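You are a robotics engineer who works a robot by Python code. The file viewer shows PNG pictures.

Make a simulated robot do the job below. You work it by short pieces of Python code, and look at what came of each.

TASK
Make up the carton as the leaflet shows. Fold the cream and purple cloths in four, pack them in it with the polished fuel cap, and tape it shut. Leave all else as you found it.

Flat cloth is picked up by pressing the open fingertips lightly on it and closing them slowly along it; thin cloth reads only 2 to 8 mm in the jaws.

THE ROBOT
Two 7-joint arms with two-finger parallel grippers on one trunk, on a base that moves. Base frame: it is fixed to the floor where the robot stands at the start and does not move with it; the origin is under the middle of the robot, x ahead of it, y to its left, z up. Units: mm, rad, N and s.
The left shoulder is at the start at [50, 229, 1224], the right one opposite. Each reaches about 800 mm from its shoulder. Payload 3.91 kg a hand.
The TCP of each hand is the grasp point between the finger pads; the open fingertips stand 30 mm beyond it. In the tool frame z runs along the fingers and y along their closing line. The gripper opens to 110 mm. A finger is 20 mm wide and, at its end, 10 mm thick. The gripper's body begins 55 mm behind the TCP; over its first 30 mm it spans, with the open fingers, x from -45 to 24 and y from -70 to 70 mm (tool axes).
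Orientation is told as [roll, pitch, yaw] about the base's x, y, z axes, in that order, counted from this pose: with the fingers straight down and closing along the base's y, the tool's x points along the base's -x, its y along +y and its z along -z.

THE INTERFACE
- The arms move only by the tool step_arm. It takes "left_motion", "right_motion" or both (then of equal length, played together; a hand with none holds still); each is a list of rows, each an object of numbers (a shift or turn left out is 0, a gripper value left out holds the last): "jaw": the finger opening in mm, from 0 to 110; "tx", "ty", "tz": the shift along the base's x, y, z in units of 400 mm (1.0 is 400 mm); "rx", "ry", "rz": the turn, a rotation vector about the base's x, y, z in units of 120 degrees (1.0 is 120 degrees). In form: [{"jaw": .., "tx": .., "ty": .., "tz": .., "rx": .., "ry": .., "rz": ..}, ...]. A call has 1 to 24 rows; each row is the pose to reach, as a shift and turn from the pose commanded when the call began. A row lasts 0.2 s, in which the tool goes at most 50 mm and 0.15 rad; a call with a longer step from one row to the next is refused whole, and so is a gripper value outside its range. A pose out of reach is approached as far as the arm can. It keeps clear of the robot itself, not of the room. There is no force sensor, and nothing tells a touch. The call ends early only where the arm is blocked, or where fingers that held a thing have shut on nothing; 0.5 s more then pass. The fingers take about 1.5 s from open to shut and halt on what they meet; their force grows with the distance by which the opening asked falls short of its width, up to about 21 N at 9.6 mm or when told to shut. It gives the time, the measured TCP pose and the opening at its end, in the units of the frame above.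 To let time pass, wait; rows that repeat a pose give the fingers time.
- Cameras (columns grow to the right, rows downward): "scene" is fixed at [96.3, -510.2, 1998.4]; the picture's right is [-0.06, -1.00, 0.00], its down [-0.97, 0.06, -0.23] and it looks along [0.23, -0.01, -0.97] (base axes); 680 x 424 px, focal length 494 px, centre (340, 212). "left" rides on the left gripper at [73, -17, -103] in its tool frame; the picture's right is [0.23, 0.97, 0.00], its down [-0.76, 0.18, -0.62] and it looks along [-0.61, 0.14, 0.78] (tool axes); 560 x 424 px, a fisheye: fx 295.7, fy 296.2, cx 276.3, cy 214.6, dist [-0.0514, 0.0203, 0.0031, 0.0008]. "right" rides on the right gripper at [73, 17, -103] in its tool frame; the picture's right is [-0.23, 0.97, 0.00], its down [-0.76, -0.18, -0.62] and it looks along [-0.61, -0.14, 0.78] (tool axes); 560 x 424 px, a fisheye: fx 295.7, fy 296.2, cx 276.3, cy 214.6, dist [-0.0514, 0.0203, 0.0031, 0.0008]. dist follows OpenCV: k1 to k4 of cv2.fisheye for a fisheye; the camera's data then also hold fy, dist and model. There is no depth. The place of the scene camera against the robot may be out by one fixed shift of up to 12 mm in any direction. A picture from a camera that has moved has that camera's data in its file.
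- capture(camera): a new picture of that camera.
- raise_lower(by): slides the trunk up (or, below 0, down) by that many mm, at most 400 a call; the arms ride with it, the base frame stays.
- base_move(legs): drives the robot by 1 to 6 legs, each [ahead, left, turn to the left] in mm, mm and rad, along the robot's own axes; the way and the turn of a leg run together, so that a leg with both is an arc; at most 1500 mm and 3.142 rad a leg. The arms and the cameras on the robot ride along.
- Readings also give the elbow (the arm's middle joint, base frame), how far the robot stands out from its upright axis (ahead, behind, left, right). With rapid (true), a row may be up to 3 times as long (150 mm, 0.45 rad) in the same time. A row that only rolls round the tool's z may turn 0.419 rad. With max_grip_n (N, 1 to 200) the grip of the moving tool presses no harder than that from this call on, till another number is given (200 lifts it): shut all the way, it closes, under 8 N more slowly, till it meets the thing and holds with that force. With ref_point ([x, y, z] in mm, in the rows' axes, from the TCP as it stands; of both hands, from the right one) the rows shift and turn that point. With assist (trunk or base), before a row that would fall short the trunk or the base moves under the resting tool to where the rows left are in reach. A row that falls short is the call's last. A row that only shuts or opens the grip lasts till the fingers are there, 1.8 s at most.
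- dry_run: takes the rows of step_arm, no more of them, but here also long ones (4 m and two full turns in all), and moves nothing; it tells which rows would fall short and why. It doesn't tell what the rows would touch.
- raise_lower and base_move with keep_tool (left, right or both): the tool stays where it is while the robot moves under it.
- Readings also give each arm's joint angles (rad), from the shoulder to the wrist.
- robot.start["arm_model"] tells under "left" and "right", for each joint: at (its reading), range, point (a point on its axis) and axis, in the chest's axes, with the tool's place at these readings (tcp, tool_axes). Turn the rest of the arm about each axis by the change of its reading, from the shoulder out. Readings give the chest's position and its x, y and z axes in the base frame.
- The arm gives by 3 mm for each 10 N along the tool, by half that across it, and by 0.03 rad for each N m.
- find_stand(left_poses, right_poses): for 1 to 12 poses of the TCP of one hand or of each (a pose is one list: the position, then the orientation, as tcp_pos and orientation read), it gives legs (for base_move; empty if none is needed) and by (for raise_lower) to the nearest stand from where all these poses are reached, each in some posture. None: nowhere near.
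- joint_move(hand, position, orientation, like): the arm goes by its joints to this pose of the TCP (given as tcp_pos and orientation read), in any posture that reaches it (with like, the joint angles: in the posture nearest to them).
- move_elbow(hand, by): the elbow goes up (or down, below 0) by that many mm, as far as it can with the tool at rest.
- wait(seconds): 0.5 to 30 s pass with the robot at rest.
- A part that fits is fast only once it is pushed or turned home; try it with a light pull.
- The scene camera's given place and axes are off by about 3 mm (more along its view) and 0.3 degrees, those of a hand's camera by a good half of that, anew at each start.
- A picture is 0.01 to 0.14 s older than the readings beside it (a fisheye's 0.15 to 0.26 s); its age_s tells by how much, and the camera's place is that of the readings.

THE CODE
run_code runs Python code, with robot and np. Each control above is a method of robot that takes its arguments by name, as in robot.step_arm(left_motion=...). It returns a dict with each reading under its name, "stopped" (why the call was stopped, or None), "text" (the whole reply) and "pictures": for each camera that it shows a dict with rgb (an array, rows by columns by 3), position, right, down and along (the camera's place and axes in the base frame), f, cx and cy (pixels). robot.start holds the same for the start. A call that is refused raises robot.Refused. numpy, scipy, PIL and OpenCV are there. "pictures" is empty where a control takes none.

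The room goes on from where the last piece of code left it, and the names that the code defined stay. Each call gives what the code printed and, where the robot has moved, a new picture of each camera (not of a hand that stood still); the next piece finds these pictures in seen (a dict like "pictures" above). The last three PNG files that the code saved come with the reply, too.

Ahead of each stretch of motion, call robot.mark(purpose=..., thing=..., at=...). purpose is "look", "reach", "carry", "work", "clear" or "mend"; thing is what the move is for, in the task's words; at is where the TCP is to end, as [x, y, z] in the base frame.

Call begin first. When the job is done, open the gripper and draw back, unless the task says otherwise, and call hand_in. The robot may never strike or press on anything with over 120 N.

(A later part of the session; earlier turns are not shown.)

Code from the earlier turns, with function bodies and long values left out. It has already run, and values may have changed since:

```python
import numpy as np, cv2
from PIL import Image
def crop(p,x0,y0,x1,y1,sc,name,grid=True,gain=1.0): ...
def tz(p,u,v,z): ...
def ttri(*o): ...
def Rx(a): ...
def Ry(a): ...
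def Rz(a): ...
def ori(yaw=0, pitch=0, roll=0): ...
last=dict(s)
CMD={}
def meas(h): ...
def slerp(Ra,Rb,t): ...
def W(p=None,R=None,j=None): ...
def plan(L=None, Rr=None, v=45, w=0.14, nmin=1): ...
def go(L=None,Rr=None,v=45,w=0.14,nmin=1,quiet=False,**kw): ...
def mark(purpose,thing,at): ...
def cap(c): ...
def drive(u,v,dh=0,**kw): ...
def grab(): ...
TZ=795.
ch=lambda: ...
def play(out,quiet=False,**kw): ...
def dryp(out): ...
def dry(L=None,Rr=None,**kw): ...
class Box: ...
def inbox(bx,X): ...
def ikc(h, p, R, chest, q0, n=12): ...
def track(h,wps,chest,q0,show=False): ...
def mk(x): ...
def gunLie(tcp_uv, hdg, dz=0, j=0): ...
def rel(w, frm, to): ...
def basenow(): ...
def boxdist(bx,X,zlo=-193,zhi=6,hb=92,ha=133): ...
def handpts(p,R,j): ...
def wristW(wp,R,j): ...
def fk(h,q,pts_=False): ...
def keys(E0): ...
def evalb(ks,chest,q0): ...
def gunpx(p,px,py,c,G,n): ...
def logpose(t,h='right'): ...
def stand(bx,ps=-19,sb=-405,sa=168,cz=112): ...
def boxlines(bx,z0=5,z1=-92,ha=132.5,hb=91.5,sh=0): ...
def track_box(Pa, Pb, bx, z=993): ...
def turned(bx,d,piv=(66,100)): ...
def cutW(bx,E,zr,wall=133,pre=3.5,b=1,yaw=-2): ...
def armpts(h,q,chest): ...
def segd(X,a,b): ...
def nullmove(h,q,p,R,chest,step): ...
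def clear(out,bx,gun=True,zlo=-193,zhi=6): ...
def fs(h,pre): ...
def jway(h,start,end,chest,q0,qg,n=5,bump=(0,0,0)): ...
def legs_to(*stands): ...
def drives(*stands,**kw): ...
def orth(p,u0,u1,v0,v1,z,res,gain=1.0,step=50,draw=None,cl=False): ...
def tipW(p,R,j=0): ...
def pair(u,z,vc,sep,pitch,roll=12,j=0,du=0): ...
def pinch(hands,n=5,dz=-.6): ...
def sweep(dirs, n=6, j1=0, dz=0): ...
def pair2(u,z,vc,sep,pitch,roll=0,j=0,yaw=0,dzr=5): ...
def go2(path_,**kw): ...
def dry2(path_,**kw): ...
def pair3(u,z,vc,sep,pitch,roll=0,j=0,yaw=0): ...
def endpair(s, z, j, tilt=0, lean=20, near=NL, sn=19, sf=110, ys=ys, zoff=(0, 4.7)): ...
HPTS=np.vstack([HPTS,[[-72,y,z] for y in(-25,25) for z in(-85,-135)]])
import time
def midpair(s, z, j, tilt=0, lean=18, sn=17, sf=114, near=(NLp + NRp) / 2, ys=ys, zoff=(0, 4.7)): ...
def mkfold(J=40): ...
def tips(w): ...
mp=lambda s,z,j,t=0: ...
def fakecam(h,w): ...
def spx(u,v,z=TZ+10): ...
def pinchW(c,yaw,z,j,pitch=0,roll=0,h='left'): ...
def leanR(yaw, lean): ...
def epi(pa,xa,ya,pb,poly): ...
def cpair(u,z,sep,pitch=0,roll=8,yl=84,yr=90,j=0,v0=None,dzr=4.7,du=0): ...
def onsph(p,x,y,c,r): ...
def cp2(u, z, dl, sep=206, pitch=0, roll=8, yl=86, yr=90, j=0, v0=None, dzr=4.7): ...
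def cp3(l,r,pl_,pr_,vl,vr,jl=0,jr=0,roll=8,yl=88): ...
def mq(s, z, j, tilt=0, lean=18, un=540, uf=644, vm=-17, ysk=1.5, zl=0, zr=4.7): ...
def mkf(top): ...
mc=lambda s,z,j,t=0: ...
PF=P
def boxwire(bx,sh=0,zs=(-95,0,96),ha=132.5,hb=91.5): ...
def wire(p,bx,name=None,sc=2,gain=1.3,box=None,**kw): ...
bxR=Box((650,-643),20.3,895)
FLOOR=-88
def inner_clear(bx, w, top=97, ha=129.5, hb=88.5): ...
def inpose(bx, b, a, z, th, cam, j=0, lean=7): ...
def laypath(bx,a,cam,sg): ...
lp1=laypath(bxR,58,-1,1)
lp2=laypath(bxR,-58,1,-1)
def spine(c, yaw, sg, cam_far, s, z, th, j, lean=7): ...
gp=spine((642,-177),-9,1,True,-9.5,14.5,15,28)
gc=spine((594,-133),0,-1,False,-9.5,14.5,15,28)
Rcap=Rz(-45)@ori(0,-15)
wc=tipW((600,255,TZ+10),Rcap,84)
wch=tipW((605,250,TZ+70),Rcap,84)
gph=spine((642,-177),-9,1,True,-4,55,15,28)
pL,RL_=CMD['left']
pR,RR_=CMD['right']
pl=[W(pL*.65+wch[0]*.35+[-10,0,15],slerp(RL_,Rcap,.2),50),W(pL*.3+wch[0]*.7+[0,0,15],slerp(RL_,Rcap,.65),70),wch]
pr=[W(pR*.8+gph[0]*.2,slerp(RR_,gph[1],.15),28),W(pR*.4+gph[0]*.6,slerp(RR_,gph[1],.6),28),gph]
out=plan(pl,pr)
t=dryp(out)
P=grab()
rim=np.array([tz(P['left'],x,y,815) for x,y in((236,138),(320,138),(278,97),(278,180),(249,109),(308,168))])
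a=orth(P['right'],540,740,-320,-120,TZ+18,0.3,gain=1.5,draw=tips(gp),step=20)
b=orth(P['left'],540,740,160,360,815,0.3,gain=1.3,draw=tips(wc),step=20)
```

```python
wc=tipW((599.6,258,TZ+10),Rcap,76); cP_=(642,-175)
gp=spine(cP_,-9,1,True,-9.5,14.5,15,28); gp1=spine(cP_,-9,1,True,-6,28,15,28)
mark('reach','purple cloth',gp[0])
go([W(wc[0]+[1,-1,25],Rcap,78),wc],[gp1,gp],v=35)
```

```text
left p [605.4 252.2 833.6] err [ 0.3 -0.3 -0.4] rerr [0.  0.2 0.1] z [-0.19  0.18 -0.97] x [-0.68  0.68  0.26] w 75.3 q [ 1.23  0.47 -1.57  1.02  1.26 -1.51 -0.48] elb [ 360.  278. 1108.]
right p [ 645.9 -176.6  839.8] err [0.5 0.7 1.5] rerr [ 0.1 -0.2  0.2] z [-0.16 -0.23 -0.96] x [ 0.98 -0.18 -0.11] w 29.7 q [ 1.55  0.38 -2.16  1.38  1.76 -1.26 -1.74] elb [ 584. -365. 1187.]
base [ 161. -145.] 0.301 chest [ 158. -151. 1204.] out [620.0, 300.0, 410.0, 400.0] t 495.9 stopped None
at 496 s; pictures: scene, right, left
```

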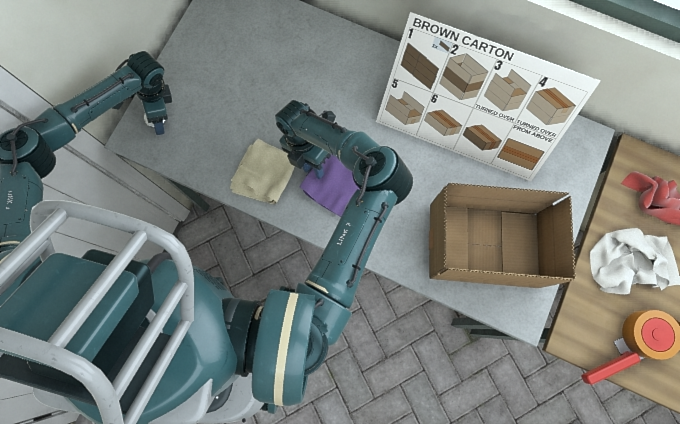

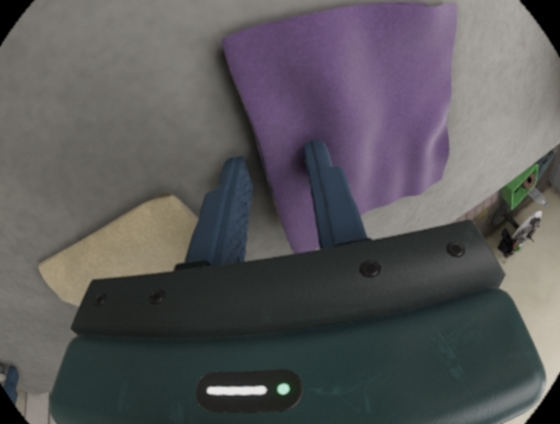

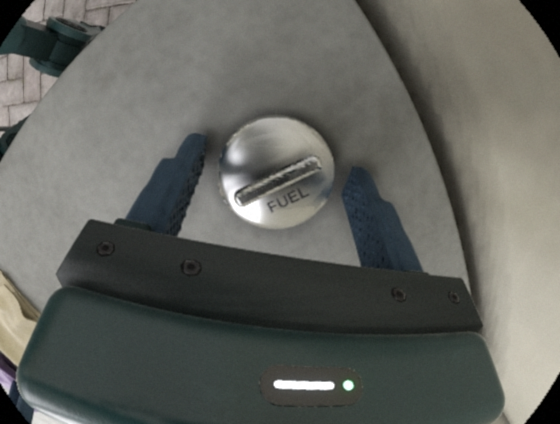

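```python
mark('work','purple cloth',gp[0])
def sweep_spine(c,yaw,sg,far,s0,J0=29,z0=15,z1=13,th=15):
    rows=[]
    for j in(24,19,14,9,0,0):
        je=max(j,7); t=(J0-je)/(J0-7); rows.append(spine(c,yaw,sg,far,s0-(J0-je)/2*np.cos(np.radians(th)),z0+(z1-z0)*t,th,j))
    return rows
rr_=sweep_spine(cP_,-9,1,True,-9.5)
ll_=[W(wc[0],Rcap,j) for j in(68,60,52,44,40,40)]
play({'left':ll_,'right':rr_})
```

```text
left p [605.2 252.6 833.7] err [ 0.1  0.1 -0.3] rerr [0.  0.2 0.1] z [-0.19  0.18 -0.97] x [-0.68  0.68  0.26] w 56.8 q [ 1.23  0.47 -1.57  1.02  1.26 -1.51 -0.48] elb [ 360.  278. 1108.]
right p [ 644.  -187.4  837.3] err [0.3 0.4 0.5] rerr [0.  0.1 0.2] z [-0.16 -0.24 -0.96] x [ 0.98 -0.18 -0.12] w 4.2 q [ 1.55  0.41 -2.17  1.41  1.75 -1.25 -1.74] elb [ 583. -375. 1187.]
base [ 161. -145.] 0.301 chest [ 159. -151. 1204.] out [620.0, 300.0, 410.0, 410.0] t 497.8 stopped None
at 498 s; pictures: scene, right, left
```

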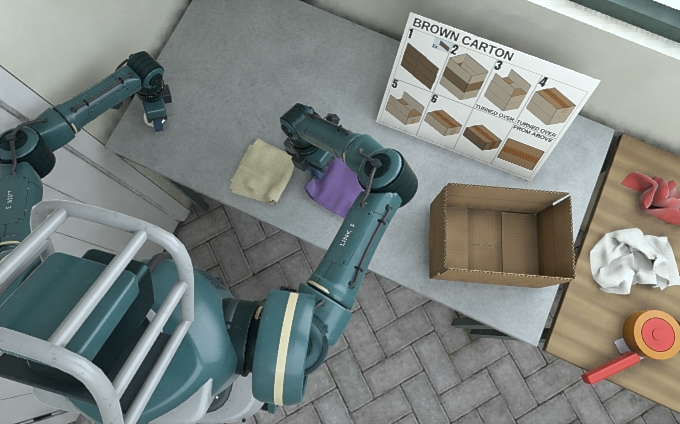

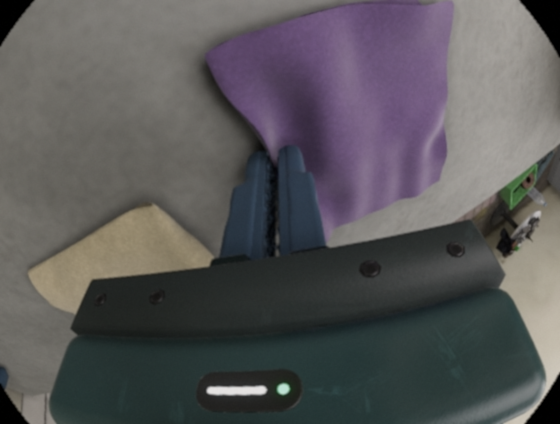

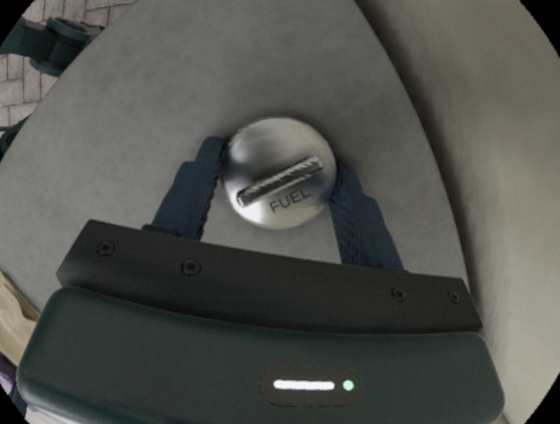

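```python
mark('carry','purple cloth',lp1[-1][0])
rr_=[spine(cP_,-9,1,True,-21,25,13,0),spine(cP_,-9,1,True,-28,48,9,0),spine(cP_,-9,1,True,-42,75,5,0)]
ll_=[W(wc[0]+d,Rcap,40) for d in([0,0,15],[0,-10,40],[0,-35,65])]
go(ll_,rr_,v=25)
```

```text
left p [605.1 217.2 899.4] err [ 0.1 -0.3  0.4] rerr [-0.1  0.1  0.1] z [-0.19  0.18 -0.97] x [-0.68  0.68  0.26] w 56.8 q [ 1.32  0.5  -1.54  1.21  1.31 -1.66 -0.36] elb [ 363.  287. 1135.]
right p [ 638.8 -213.6  899.7] err [-0.6  0.9  0. ] rerr [-0.1  0.   0. ] z [-0.13 -0.07 -0.99] x [ 0.98 -0.17 -0.12] w 3.9 q [ 1.7   0.66 -2.13  1.68  1.75 -1.19 -1.75] elb [ 569. -449. 1227.]
base [ 161. -145.] 0.301 chest [ 159. -151. 1204.] out [610.0, 300.0, 420.0, 480.0] t 499.3 stopped None
at 499 s; pictures: scene, right, left
```

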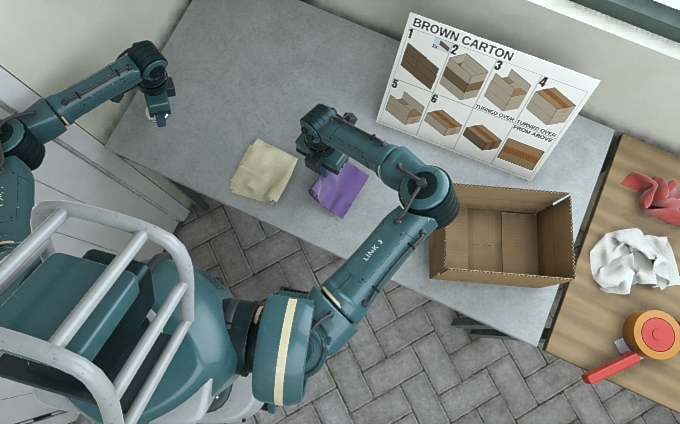

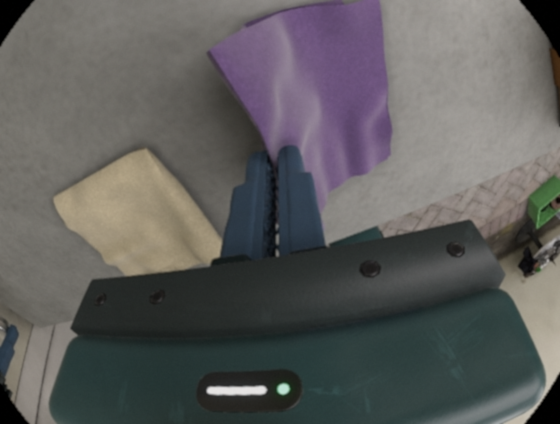

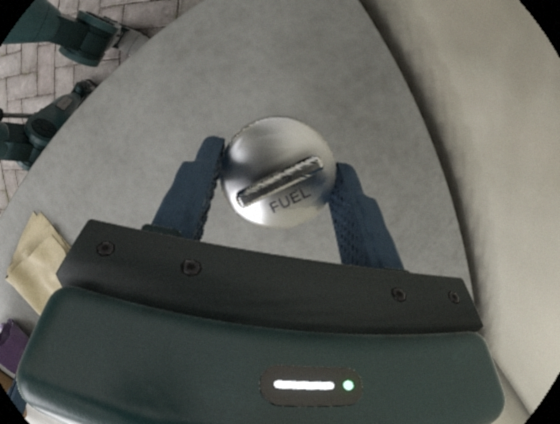

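```python
STP=(195,-370,0.15); now=basenow(); hv=rel(lp1[0],STP,now)
a1=spine(cP_,-9,1,True,-62,110,2,0); a2=spine(cP_,-12,1,True,-78,150,0,0)
rr_=[a1,a2,W(a2[0]*.55+hv[0]*.45,slerp(a2[1],hv[1],.45),0),hv]
t=dry(None,rr_)
if 'every row' in t: go(None,rr_,v=[25,28,35,35])
```

```text
every row is in reach
left p [605.3 217.5 899.1] err [0.2 0.  0.1] rerr [-0.1  0.1  0.1] z [-0.19  0.18 -0.97] x [-0.68  0.68  0.26] w 56.8 q [ 1.32  0.5  -1.54  1.21  1.31 -1.66 -0.36] elb [ 363.  287. 1134.]
right p [ 589.2 -318.8 1161.7] err [-0.4  0.2  0.2] rerr [ 0.1  0.1 -0.1] z [-0.18  0.04 -0.98] x [ 0.46 -0.88 -0.12] w 3.6 q [ 2.34  1.1  -2.02  1.93  2.14 -1.74 -0.97] elb [ 465. -578. 1305.]
base [ 161. -145.] 0.301 chest [ 159. -151. 1204.] out [610.0, 300.0, 420.0, 570.0] t 502.0 stopped None
at 502 s; pictures: scene, right
```

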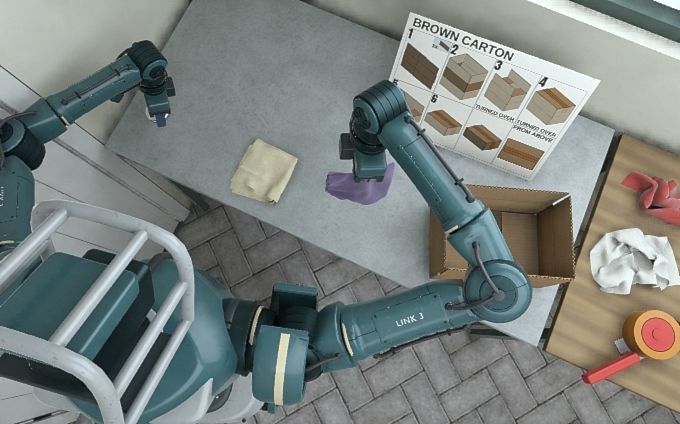

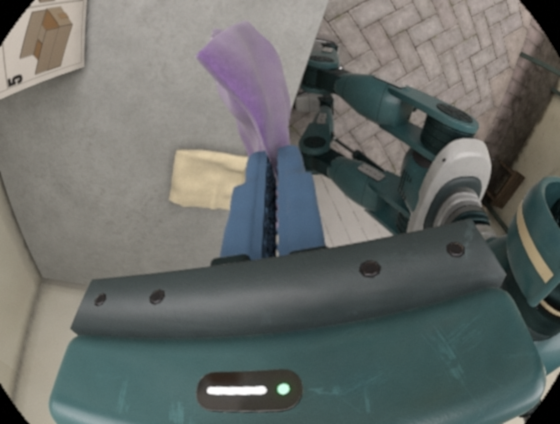

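```python
P=grab(); crop(P['scene'],310,130,420,220,8,'s.png',gain=1.3)
drive(*STP,keep_tool='left')
```

```text
left p [609.5 212.5 899. ] err [0. 0. 0.] rerr [0. 0. 0.] z [-0.18  0.18 -0.97] x [-0.68  0.69  0.26] w 56.8 q [ 1.27  0.98 -1.48  1.    1.31 -1.52 -0.88] elb [ 355.  123. 1150.]
right p [ 592.5 -610.9 1160.8] err [0. 0. 0.] rerr [0. 0. 0.] z [-0.17  0.07 -0.98] x [ 0.32 -0.94 -0.12] w 3.6 q [ 2.34  1.1  -2.02  1.93  2.14 -1.74 -0.97] elb [ 429. -848. 1305.]
base [ 192. -382.] 0.144 chest [ 193. -379. 1204.] out [570.0, 300.0, 570.0, 570.0] t 508.4 stopped None
at 509 s; pictures: scene, right, left, s.png
```

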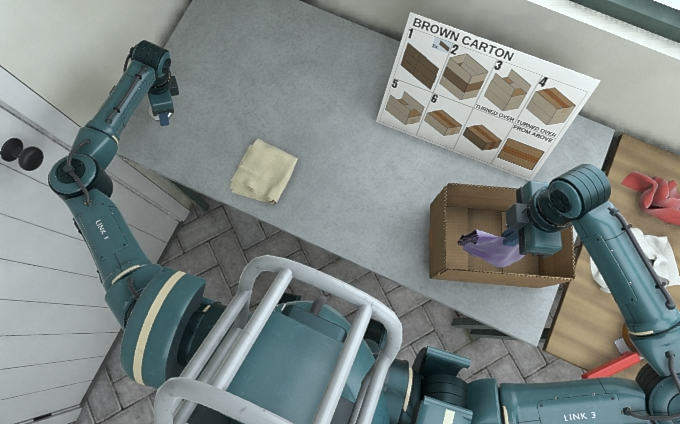

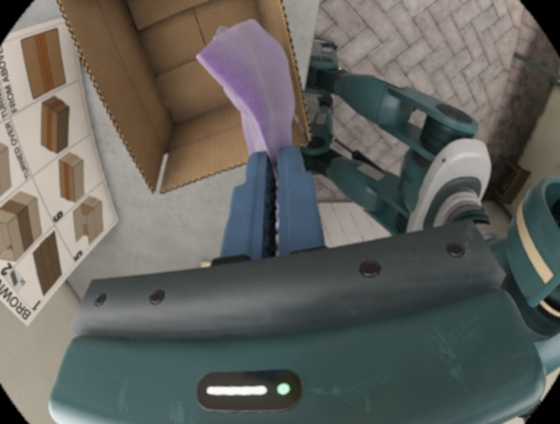

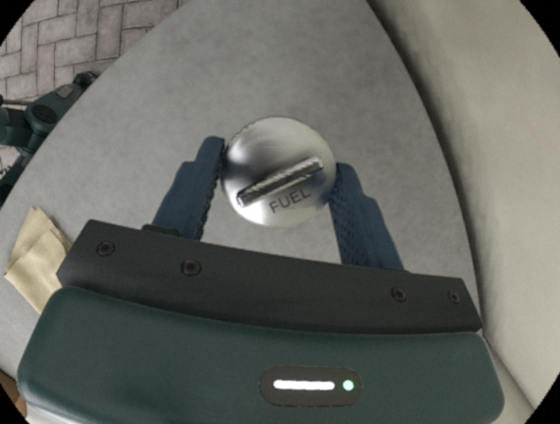

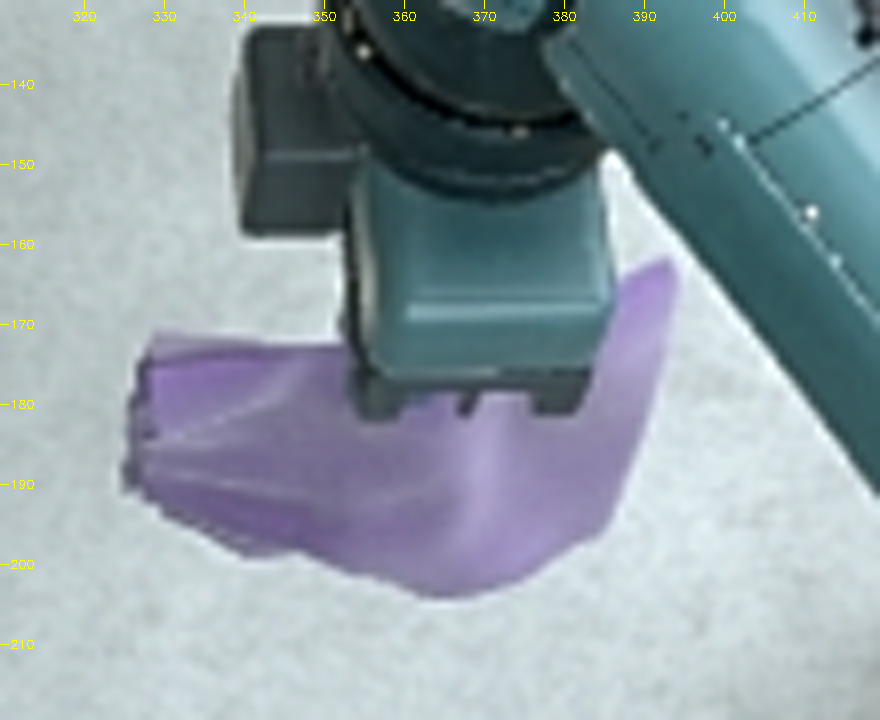

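```python
Ra=cap('right'); Sa=cap('scene'); La=cap('left')
wire(Ra,bxR,'a.png',sc=4,box=(40,0,340,220),ha=131,hb=90,zs=(-88,0,94))
crop(Sa,440,205,550,285,10,'s.png',gain=1.4)
```

```text
at 510 s; pictures: a.png, s.png
```

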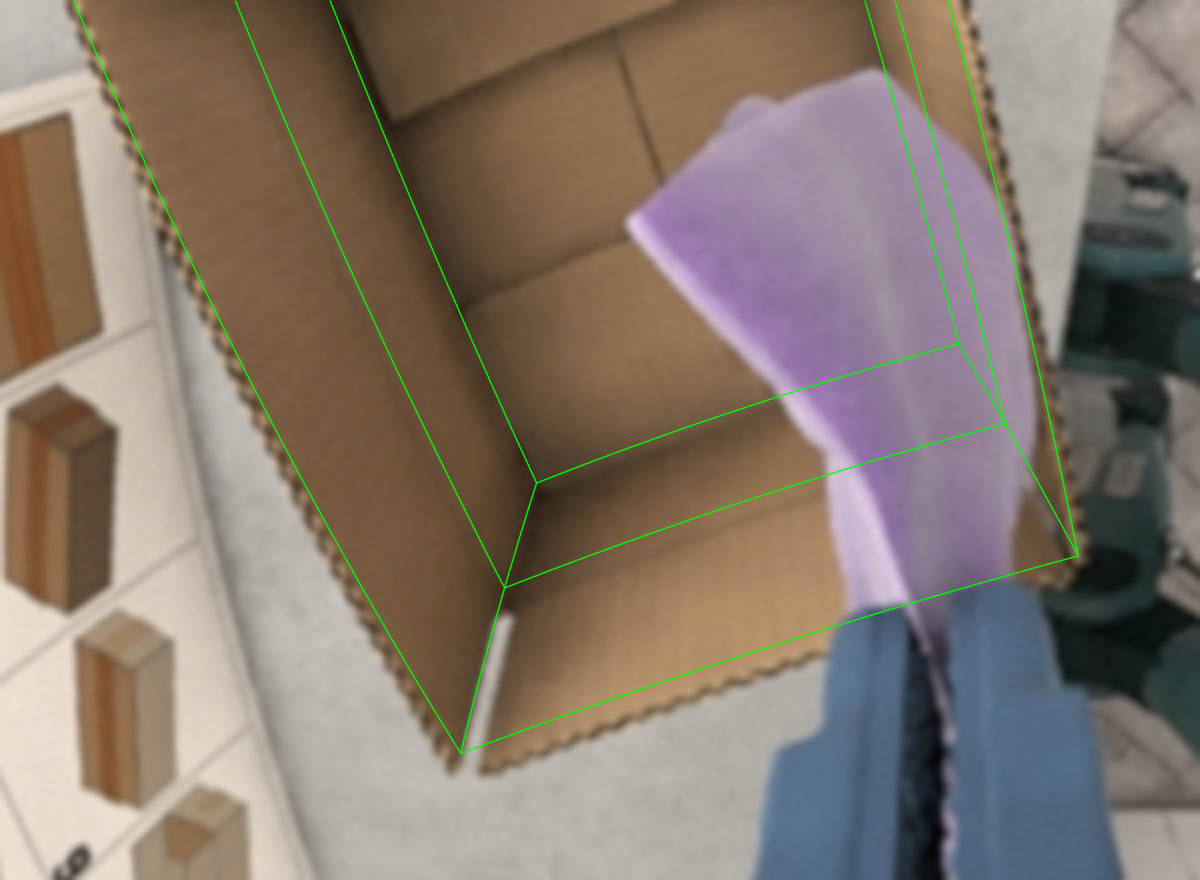

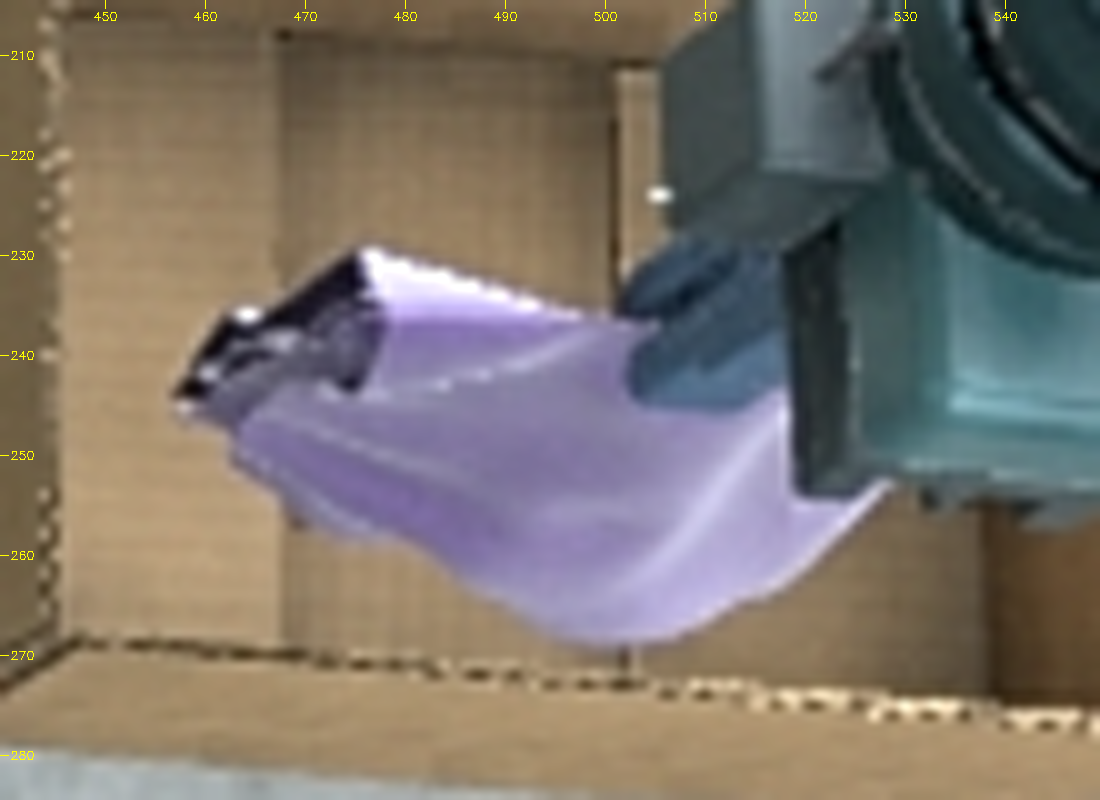

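```python
bxR=Box(np.array([650,-643,0.])+Rz(20.3)@[0,3.5,0],20.3,895)
tip=meas('right')[0]+30*meas('right')[1][:,2]; print('tip',inbox(bxR,tip).round())
off=np.array([-8,1,5])
for nm,(x,y),z in(('left low',(457,245),1020),('left-mid low',(475,258),1020),('mid low',(502,269),1020),('right low',(517,263),1020),('left top',(476,229),1120)):
    print(nm,inbox(bxR,tz(Sa,x,y,z)+off).round())
for nm,(x,y),r_ in(('right top',(197,55),75),('right low',(259,17),135),('mid low',(296,60),115),('lower far',(228,24),135)):
    print(nm,inbox(bxR,onsph(Ra,x,y,tip,r_)).round())
```

```text
tip [-47.  50. 236.]
left low [-47. 117. 130.]
left-mid low [-71.  80. 130.]
mid low [-88.  26. 130.]
right low [-74.  -3. 130.]
left top [-33. 106. 230.]
right top [-25. -11. 199.]
right low [-69. -13. 119.]
mid low [-87.  28. 131.]
lower far [-45. -14. 118.]
at 510 s; pictures: none, as the robot has not moved
```

```python
def laypath(bx,a,cam,sg):
    P_=[(-34,315,-6),(-34,220,-6),(-40,152,-9),(-60,127,-19),(-52,108,-19),(-30,86,-12),(-2,58,-1),(24,32,11),(44,15,21)]
    return [inpose(bx,sg*b,a,z,sg*th,cam) for b,z,th in P_]
lp1=laypath(bxR,56,-1,1)
dense=[(a[0]+(b[0]-a[0])*t,slerp(a[1],b[1],t),0) for a,b in zip(lp1[:-1],lp1[1:]) for t in(0,.5)]+[lp1[-1]]
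print([inner_clear(bxR,w_) for w_ in dense])
t=dry(None,lp1); mark('carry','purple cloth',lp1[-1][0])
if 'every row' in t: go(None,lp1[:7],v=[30,32,28,22,22,22,22],w=0.11)
```

```text
[136.8, 92.8, 55.0, 39.5, 36.5, 26.5, 16.8, 20.8, 20.8, 9.3, 7.0, 12.2, 16.1, 14.9, 11.3, 9.6, 8.3]
every row is in reach
left p [609.3 212.3 899.1] err [-0.2 -0.2  0.1] rerr [0. 0. 0.] z [-0.18  0.18 -0.97] x [-0.68  0.69  0.26] w 56.8 q [ 1.28  0.98 -1.48  1.01  1.31 -1.52 -0.88] elb [ 355.  124. 1148.]
right p [ 628.6 -591.4  895.5] err [-0.6 -0.3  0.7] rerr [ 0.  -0.2  0.1] z [-0.06  0.11 -0.99] x [ 0.35 -0.93 -0.12] w 3.6 q [ 1.7   1.04 -2.12  1.92  1.59 -1.08 -0.96] elb [ 479. -833. 1212.]
base [ 192. -382.] 0.144 chest [ 193. -379. 1201.] out [570.0, 300.0, 570.0, 560.0] t 513.3 stopped None
at 513 s; pictures: scene, right
```

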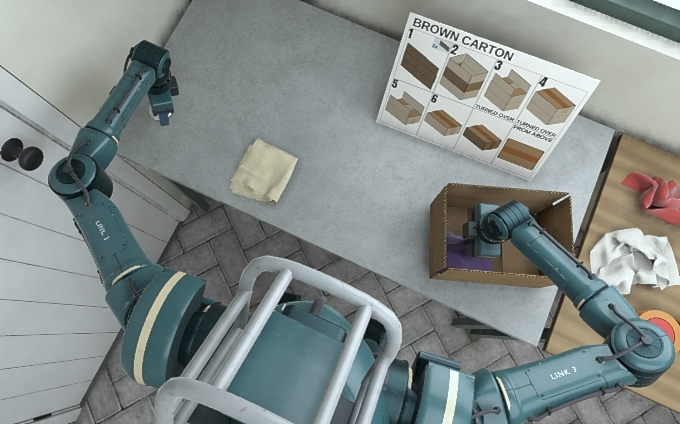

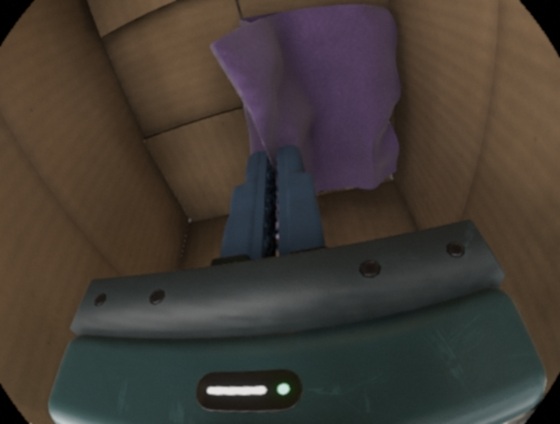

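```python
e1_=[inpose(bxR,22,56,32,10,-1),inpose(bxR,39,56,16,19,-1)]; print([inner_clear(bxR,w_) for w_ in e1_])
go(None,e1_,v=20,w=0.1)
```

```text
[11.7, 9.8]
left p [609.4 212.  898.9] err [-0.1 -0.5 -0.1] rerr [ 0.   0.  -0.1] z [-0.18  0.18 -0.97] x [-0.68  0.69  0.26] w 56.8 q [ 1.27  0.98 -1.48  1.    1.31 -1.51 -0.88] elb [ 356.  124. 1150.]
right p [ 657.7 -581.   851.4] err [-0.4 -0.6  0.2] rerr [0.1 0.  0.2] z [ 0.26  0.23 -0.94] x [ 0.38 -0.92 -0.12] w 3.6 q [ 1.55  1.08 -2.14  1.94  1.13 -0.7  -0.75] elb [ 471. -839. 1189.]
base [ 192. -382.] 0.144 chest [ 192. -379. 1204.] out [570.0, 300.0, 570.0, 560.0] t 514.8 stopped None
at 515 s; pictures: scene, right
```

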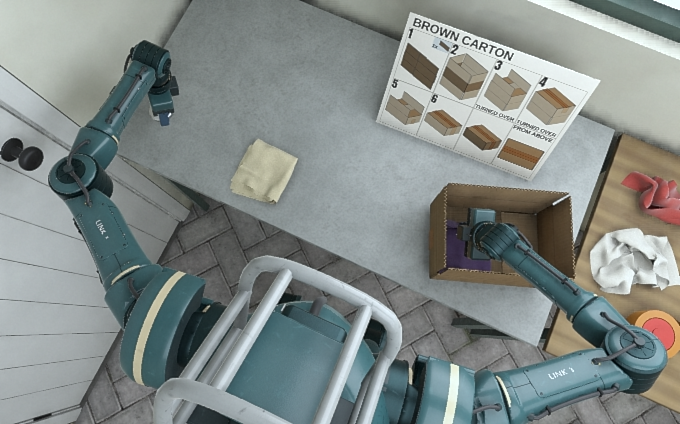

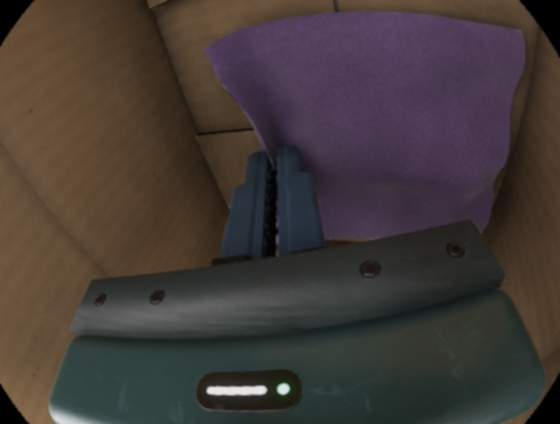

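```python
up=[inpose(bxR,39,56,20,19,-1,16),inpose(bxR,39,56,24,19,-1,30),inpose(bxR,35,55,48,16,-1,30),inpose(bxR,22,48,100,9,-1,30),inpose(bxR,8,42,160,3,-1,30),inpose(bxR,0,45,225,0,-1,30)]
print([inner_clear(bxR,w_) for w_ in up])
mark('clear','purple cloth',up[-1][0])
go(None,up,v=[20,20,25,45,45,45])
```

```text
[9.8, 9.8, 8.7, 12.0, 53.5, 72.7]
left p [609.5 212.1 898.9] err [ 0.  -0.4 -0.1] rerr [ 0.   0.  -0.1] z [-0.18  0.18 -0.97] x [-0.68  0.69  0.26] w 56.8 q [ 1.27  0.98 -1.48  1.    1.31 -1.51 -0.88] elb [ 356.  124. 1150.]
right p [ 633.6 -601.5 1062.4] err [-0.8 -0.5  0.6] rerr [-0.1 -0.  -0. ] z [-0.04  0.11 -0.99] x [ 0.34 -0.93 -0.12] w 29.7 q [ 2.03  1.14 -1.96  1.97  1.85 -1.46 -1.  ] elb [ 446. -851. 1261.]
base [ 192. -382.] 0.144 chest [ 193. -379. 1204.] out [570.0, 300.0, 570.0, 570.0] t 517.1 stopped None
at 517 s; pictures: scene, right
```

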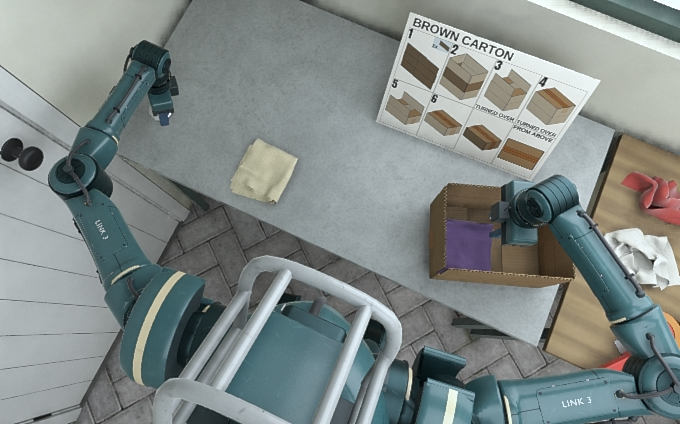

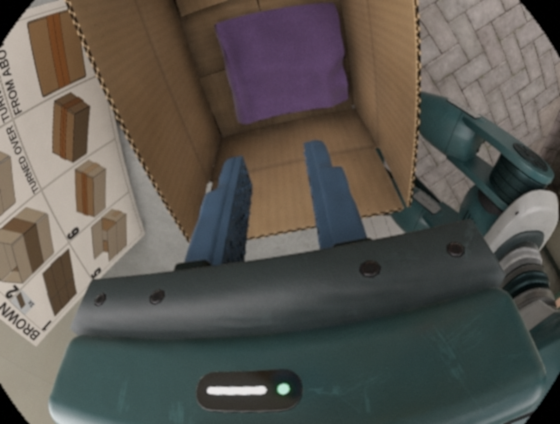

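```python
P=grab(); PPUR=P
cC_=(591,-134); gch=spine(cC_,0,-1,False,-4,55,15,28)
pR,RR_=CMD['right']
rr_=[W([625,-480,1075],slerp(RR_,gch[1],.3),28),W([605,-330,1030],slerp(RR_,gch[1],.62),28),W([592,-190,935],slerp(RR_,gch[1],.92),28),gch]
out=plan(None,rr_); print(len(out['right']),[int(boxdist(bxR,handpts(*w_),-100,97)) for w_ in out['right']])
t=dryp(out); mark('reach','cream cloth',gch[0])
if 'every row' in t: play(out)
```

```text
17 [41, 43, 45, 47, 50, 54, 71, 96, 104, 116, 128, 148, 172, 195, 215, 239, 263]
every row is in reach
left p [609.4 212.  899.2] err [-0.1 -0.5  0.2] rerr [ 0.   0.  -0.1] z [-0.18  0.18 -0.97] x [-0.68  0.69  0.26] w 56.8 q [ 1.27  0.98 -1.48  1.    1.31 -1.52 -0.88] elb [ 355.  123. 1150.]
right p [ 586.4 -137.9  879.1] err [-1.  -0.2  0.3] rerr [ 0.1  0.2 -0.1] z [ 0.12  0.26 -0.96] x [-0.99  0.03 -0.11] w 29.7 q [ 1.53 -0.26 -2.02  1.22  1.52 -0.89  1.71] elb [ 552. -462. 1182.]
base [ 192. -382.] 0.144 chest [ 192. -379. 1204.] out [570.0, 300.0, 570.0, 300.0] t 521.0 stopped None
at 521 s; pictures: scene, right
```

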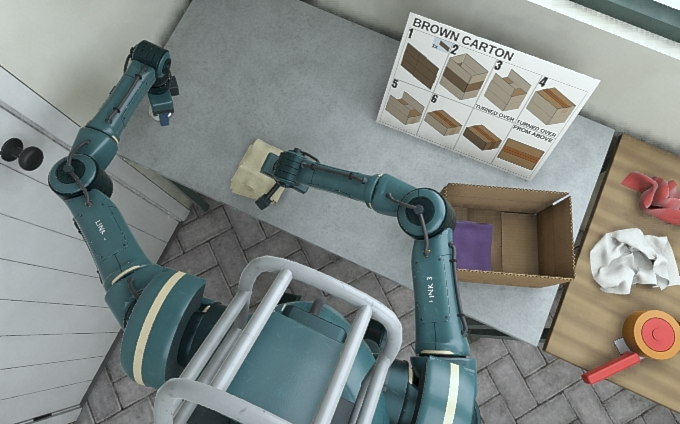

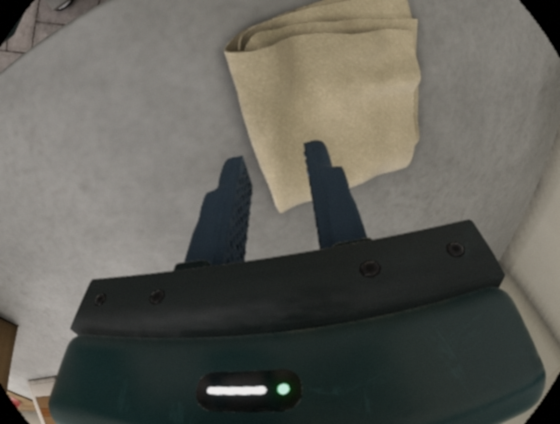

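```python
P=grab(); gc=spine(cC_,0,-1,False,-9.5,14.5,15,28)
Image.fromarray(orth(P['right'],500,700,-190,10,TZ+18,0.3,gain=1.3,draw=tips(gc),step=20)).save('o.png')
```

```text
at 521 s; pictures: o.png
```

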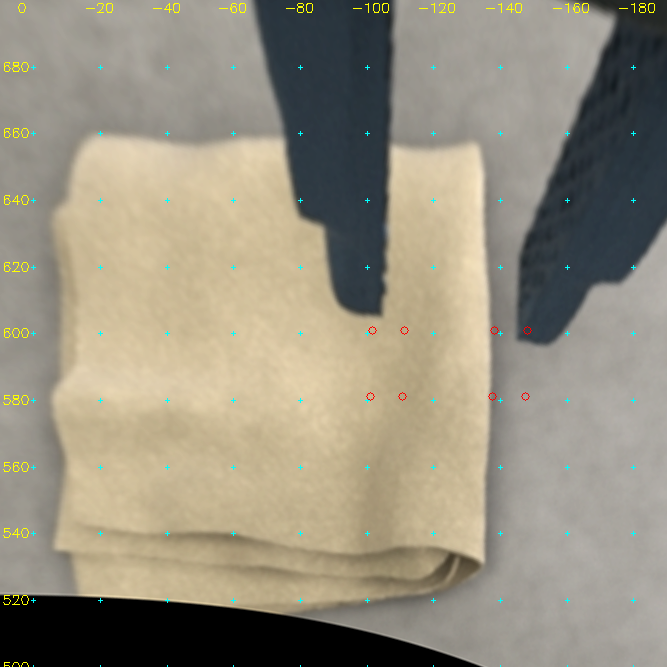

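```python
cC_=(591,-136); gc=spine(cC_,0,-1,False,-9.5,15,15,28)
mark('reach','cream cloth',gc[0])
go(None,[spine(cC_,0,-1,False,-6,28,15,28),gc],v=35)
e=(meas('right')[0]-CMD['right'][0])[2]; print('press',e)
if -0.5<e<3.5:
    mark('work','cream cloth',gc[0])
    play({'right':sweep_spine(cC_,0,-1,False,-9.5,z0=14+max(e,0),z1=12+max(e,0)*0.7)})
```

```text
left p [609.2 212.  899.4] err [-0.3 -0.5  0.4] rerr [ 0.   0.  -0.1] z [-0.18  0.18 -0.97] x [-0.68  0.69  0.26] w 56.8 q [ 1.27  0.98 -1.48  1.    1.31 -1.52 -0.88] elb [ 355.  123. 1149.]
right p [ 587.4 -135.1  839.2] err [ 0.  -0.9  0.4] rerr [ 0.   0.2 -0.1] z [ 0.12  0.26 -0.96] x [-0.99  0.03 -0.11] w 29.7 q [ 1.4  -0.28 -2.01  1.12  1.44 -0.89  1.67] elb [ 545. -457. 1145.]
base [ 192. -382.] 0.144 chest [ 192. -379. 1203.] out [570.0, 300.0, 570.0, 300.0] t 521.9 stopped None
press 0.43822115037471576
left p [609.3 212.1 899. ] err [-0.2 -0.5  0. ] rerr [ 0.   0.  -0.1] z [-0.18  0.18 -0.97] x [-0.68  0.69  0.26] w 56.8 q [ 1.27  0.98 -1.48  1.    1.31 -1.52 -0.88] elb [ 355.  123. 1150.]
right p [ 586.8 -123.7  837.9] err [-0.6 -0.1  1.8] rerr [0.2 0.1 0. ] z [ 0.12  0.26 -0.96] x [-0.99  0.03 -0.12] w 5.3 q [ 1.36 -0.31 -1.98  1.06  1.41 -0.92  1.64] elb [ 538. -449. 1135.]
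base [ 192. -382.] 0.144 chest [ 193. -379. 1204.] out [570.0, 300.0, 570.0, 300.0] t 523.9 stopped None
at 524 s; pictures: scene, right
```

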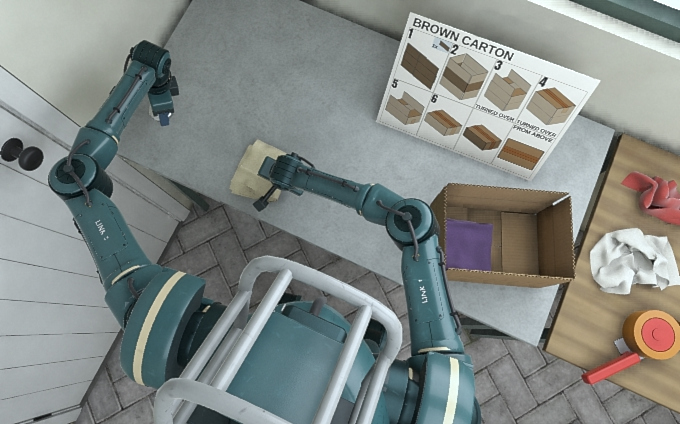

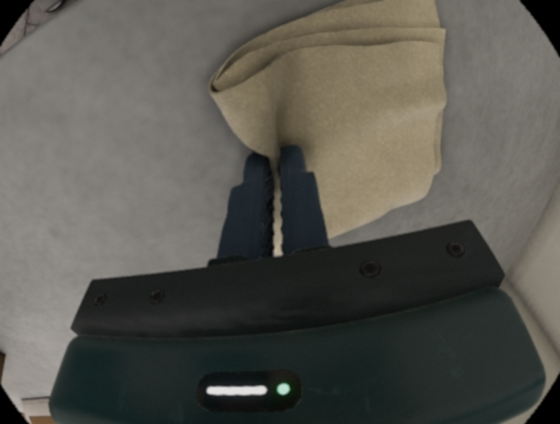

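```python
lp2=laypath(bxR,-56,1,-1)
mark('carry','cream cloth',lp2[-1][0])
go(None,[spine(cC_,0,-1,False,-20,25,14,0),spine(cC_,0,-1,False,-21,50,13,0),spine(cC_,0,-1,False,-21,80,12,0)],v=25)
```

```text
left p [609.4 212.1 899.1] err [-0.1 -0.4  0.1] rerr [ 0.   0.  -0.1] z [-0.18  0.18 -0.97] x [-0.68  0.69  0.26] w 56.8 q [ 1.27  0.98 -1.48  1.    1.31 -1.52 -0.88] elb [ 355.  123. 1149.]
right p [ 587.1 -121.7  904.2] err [-0.3 -0.5  0.1] rerr [-0.1  0.1  0.2] z [ 0.12  0.21 -0.97] x [-0.99  0.02 -0.12] w 3.9 q [ 1.5  -0.31 -1.9   1.12  1.51 -1.06  1.63] elb [ 544. -448. 1177.]
base [ 192. -382.] 0.144 chest [ 193. -379. 1203.] out [570.0, 300.0, 570.0, 300.0] t 525.4 stopped None
at 525 s; pictures: scene, right
```

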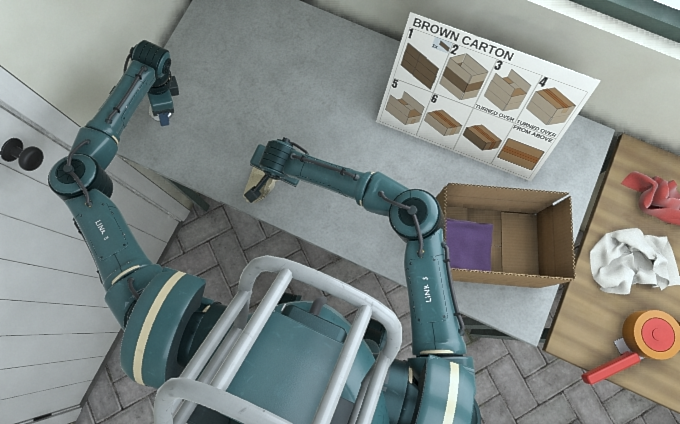

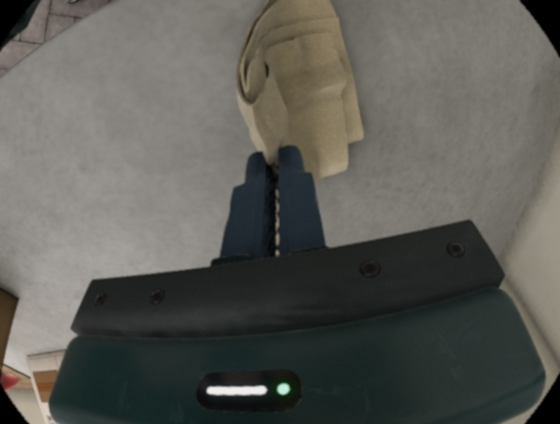

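```python
P=grab(); crop(P['right'],210,0,390,200,6,'a.png',gain=1.5); Lq=cap('left'); crop(Lq,0,150,200,350,5,'b.png',gain=1.5)
for q in((347,170),(363,139)): print(tz(P['right'],*q,TZ+12).round())
```

```text
[664. -52. 807.]
[637. -34. 807.]
at 525 s; pictures: a.png, b.png
```

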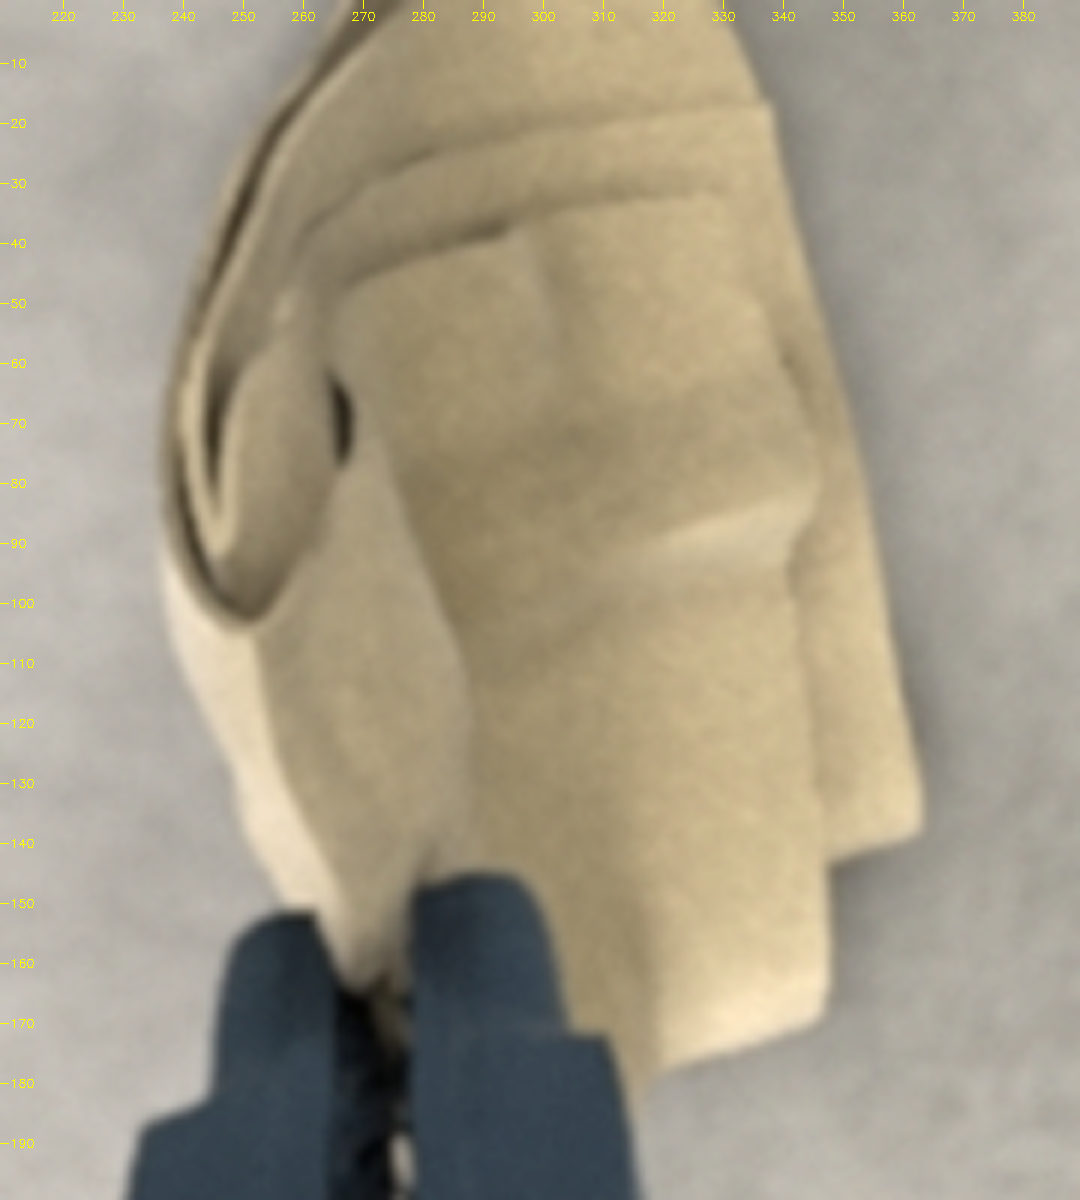

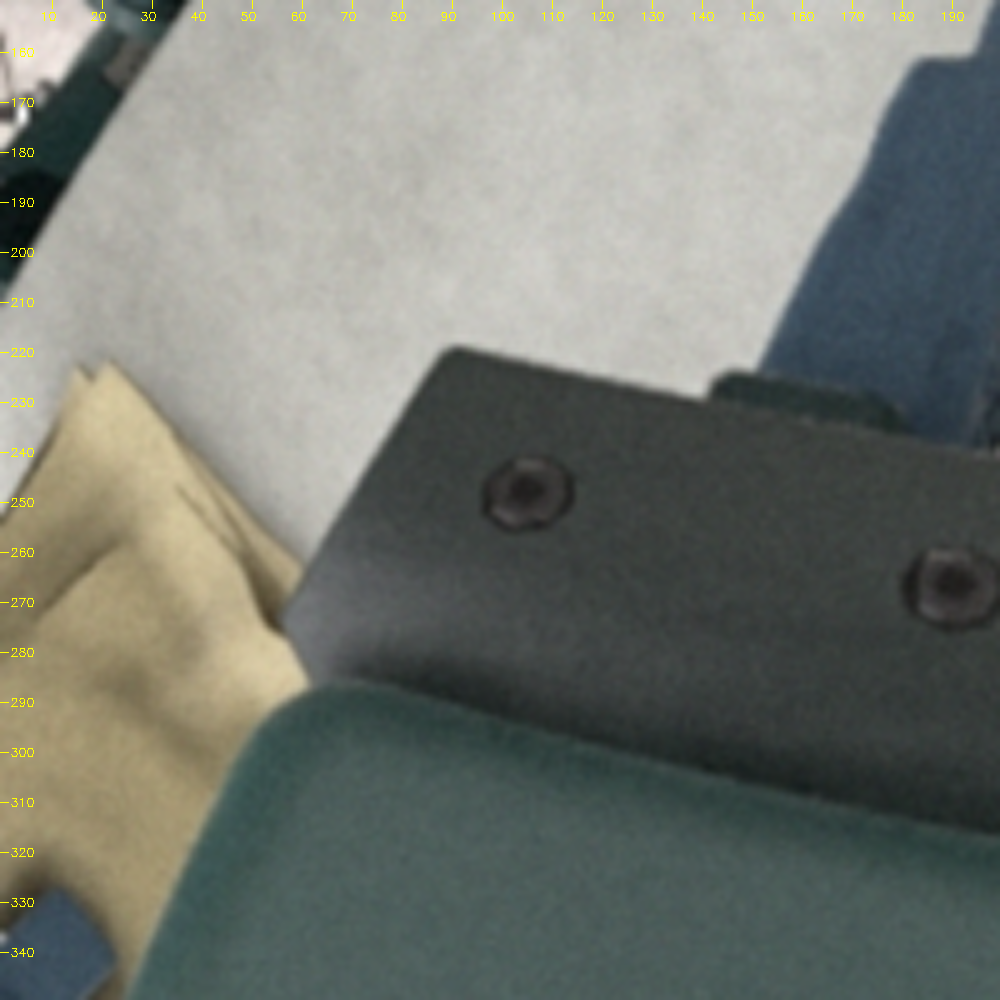

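```python
a1=spine(cC_,0,-1,False,-18,112,10,0); a2=spine(cC_,-3,-1,False,-5,150,6,0); a3=spine(cC_,-10,-1,False,40,190,2,0)
go(None,[a1,a2,a3],v=26)
```

```text
left p [609.4 212.  899.1] err [-0.2 -0.5  0.1] rerr [ 0.   0.  -0.1] z [-0.18  0.18 -0.97] x [-0.68  0.69  0.26] w 56.8 q [ 1.27  0.98 -1.48  1.    1.31 -1.51 -0.88] elb [ 356.  124. 1150.]
right p [ 579.9 -176.3 1015. ] err [-0.3 -0.5  0.2] rerr [-0.3 -0.2  0. ] z [ 0.13  0.01 -0.99] x [-0.98  0.18 -0.13] w 3.9 q [ 1.75 -0.21 -1.77  1.32  1.67 -1.39  1.83] elb [ 555. -475. 1253.]
base [ 192. -382.] 0.144 chest [ 193. -380. 1204.] out [570.0, 300.0, 570.0, 300.0] t 527.2 stopped None
at 527 s; pictures: scene, right
```

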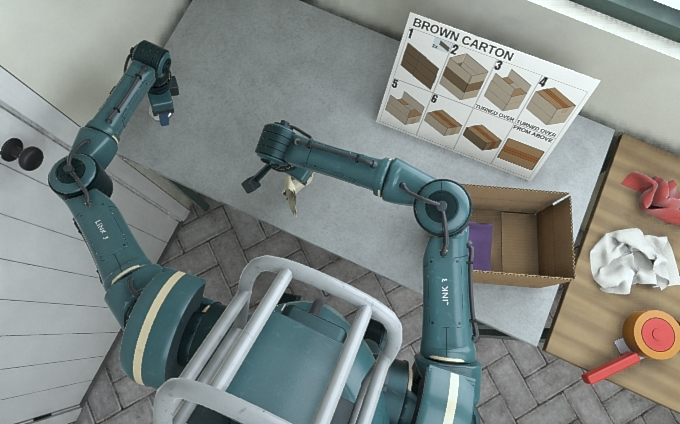

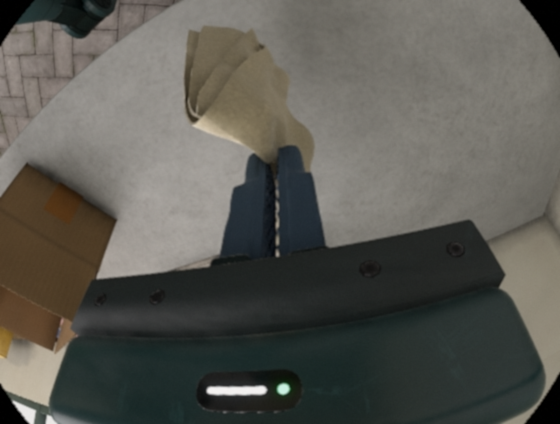

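```python
time.sleep(1.5); Ra=cap('right'); Sa=cap('scene'); La=cap('left')
crop(Ra,160,10,340,190,6,'a.png',gain=1.5); crop(Sa,260,150,330,230,12,'s.png',gain=1.2); crop(La,0,200,200,424,4,'b.png',gain=1.5)
```

```text
at 528 s; pictures: a.png, s.png, b.png
```

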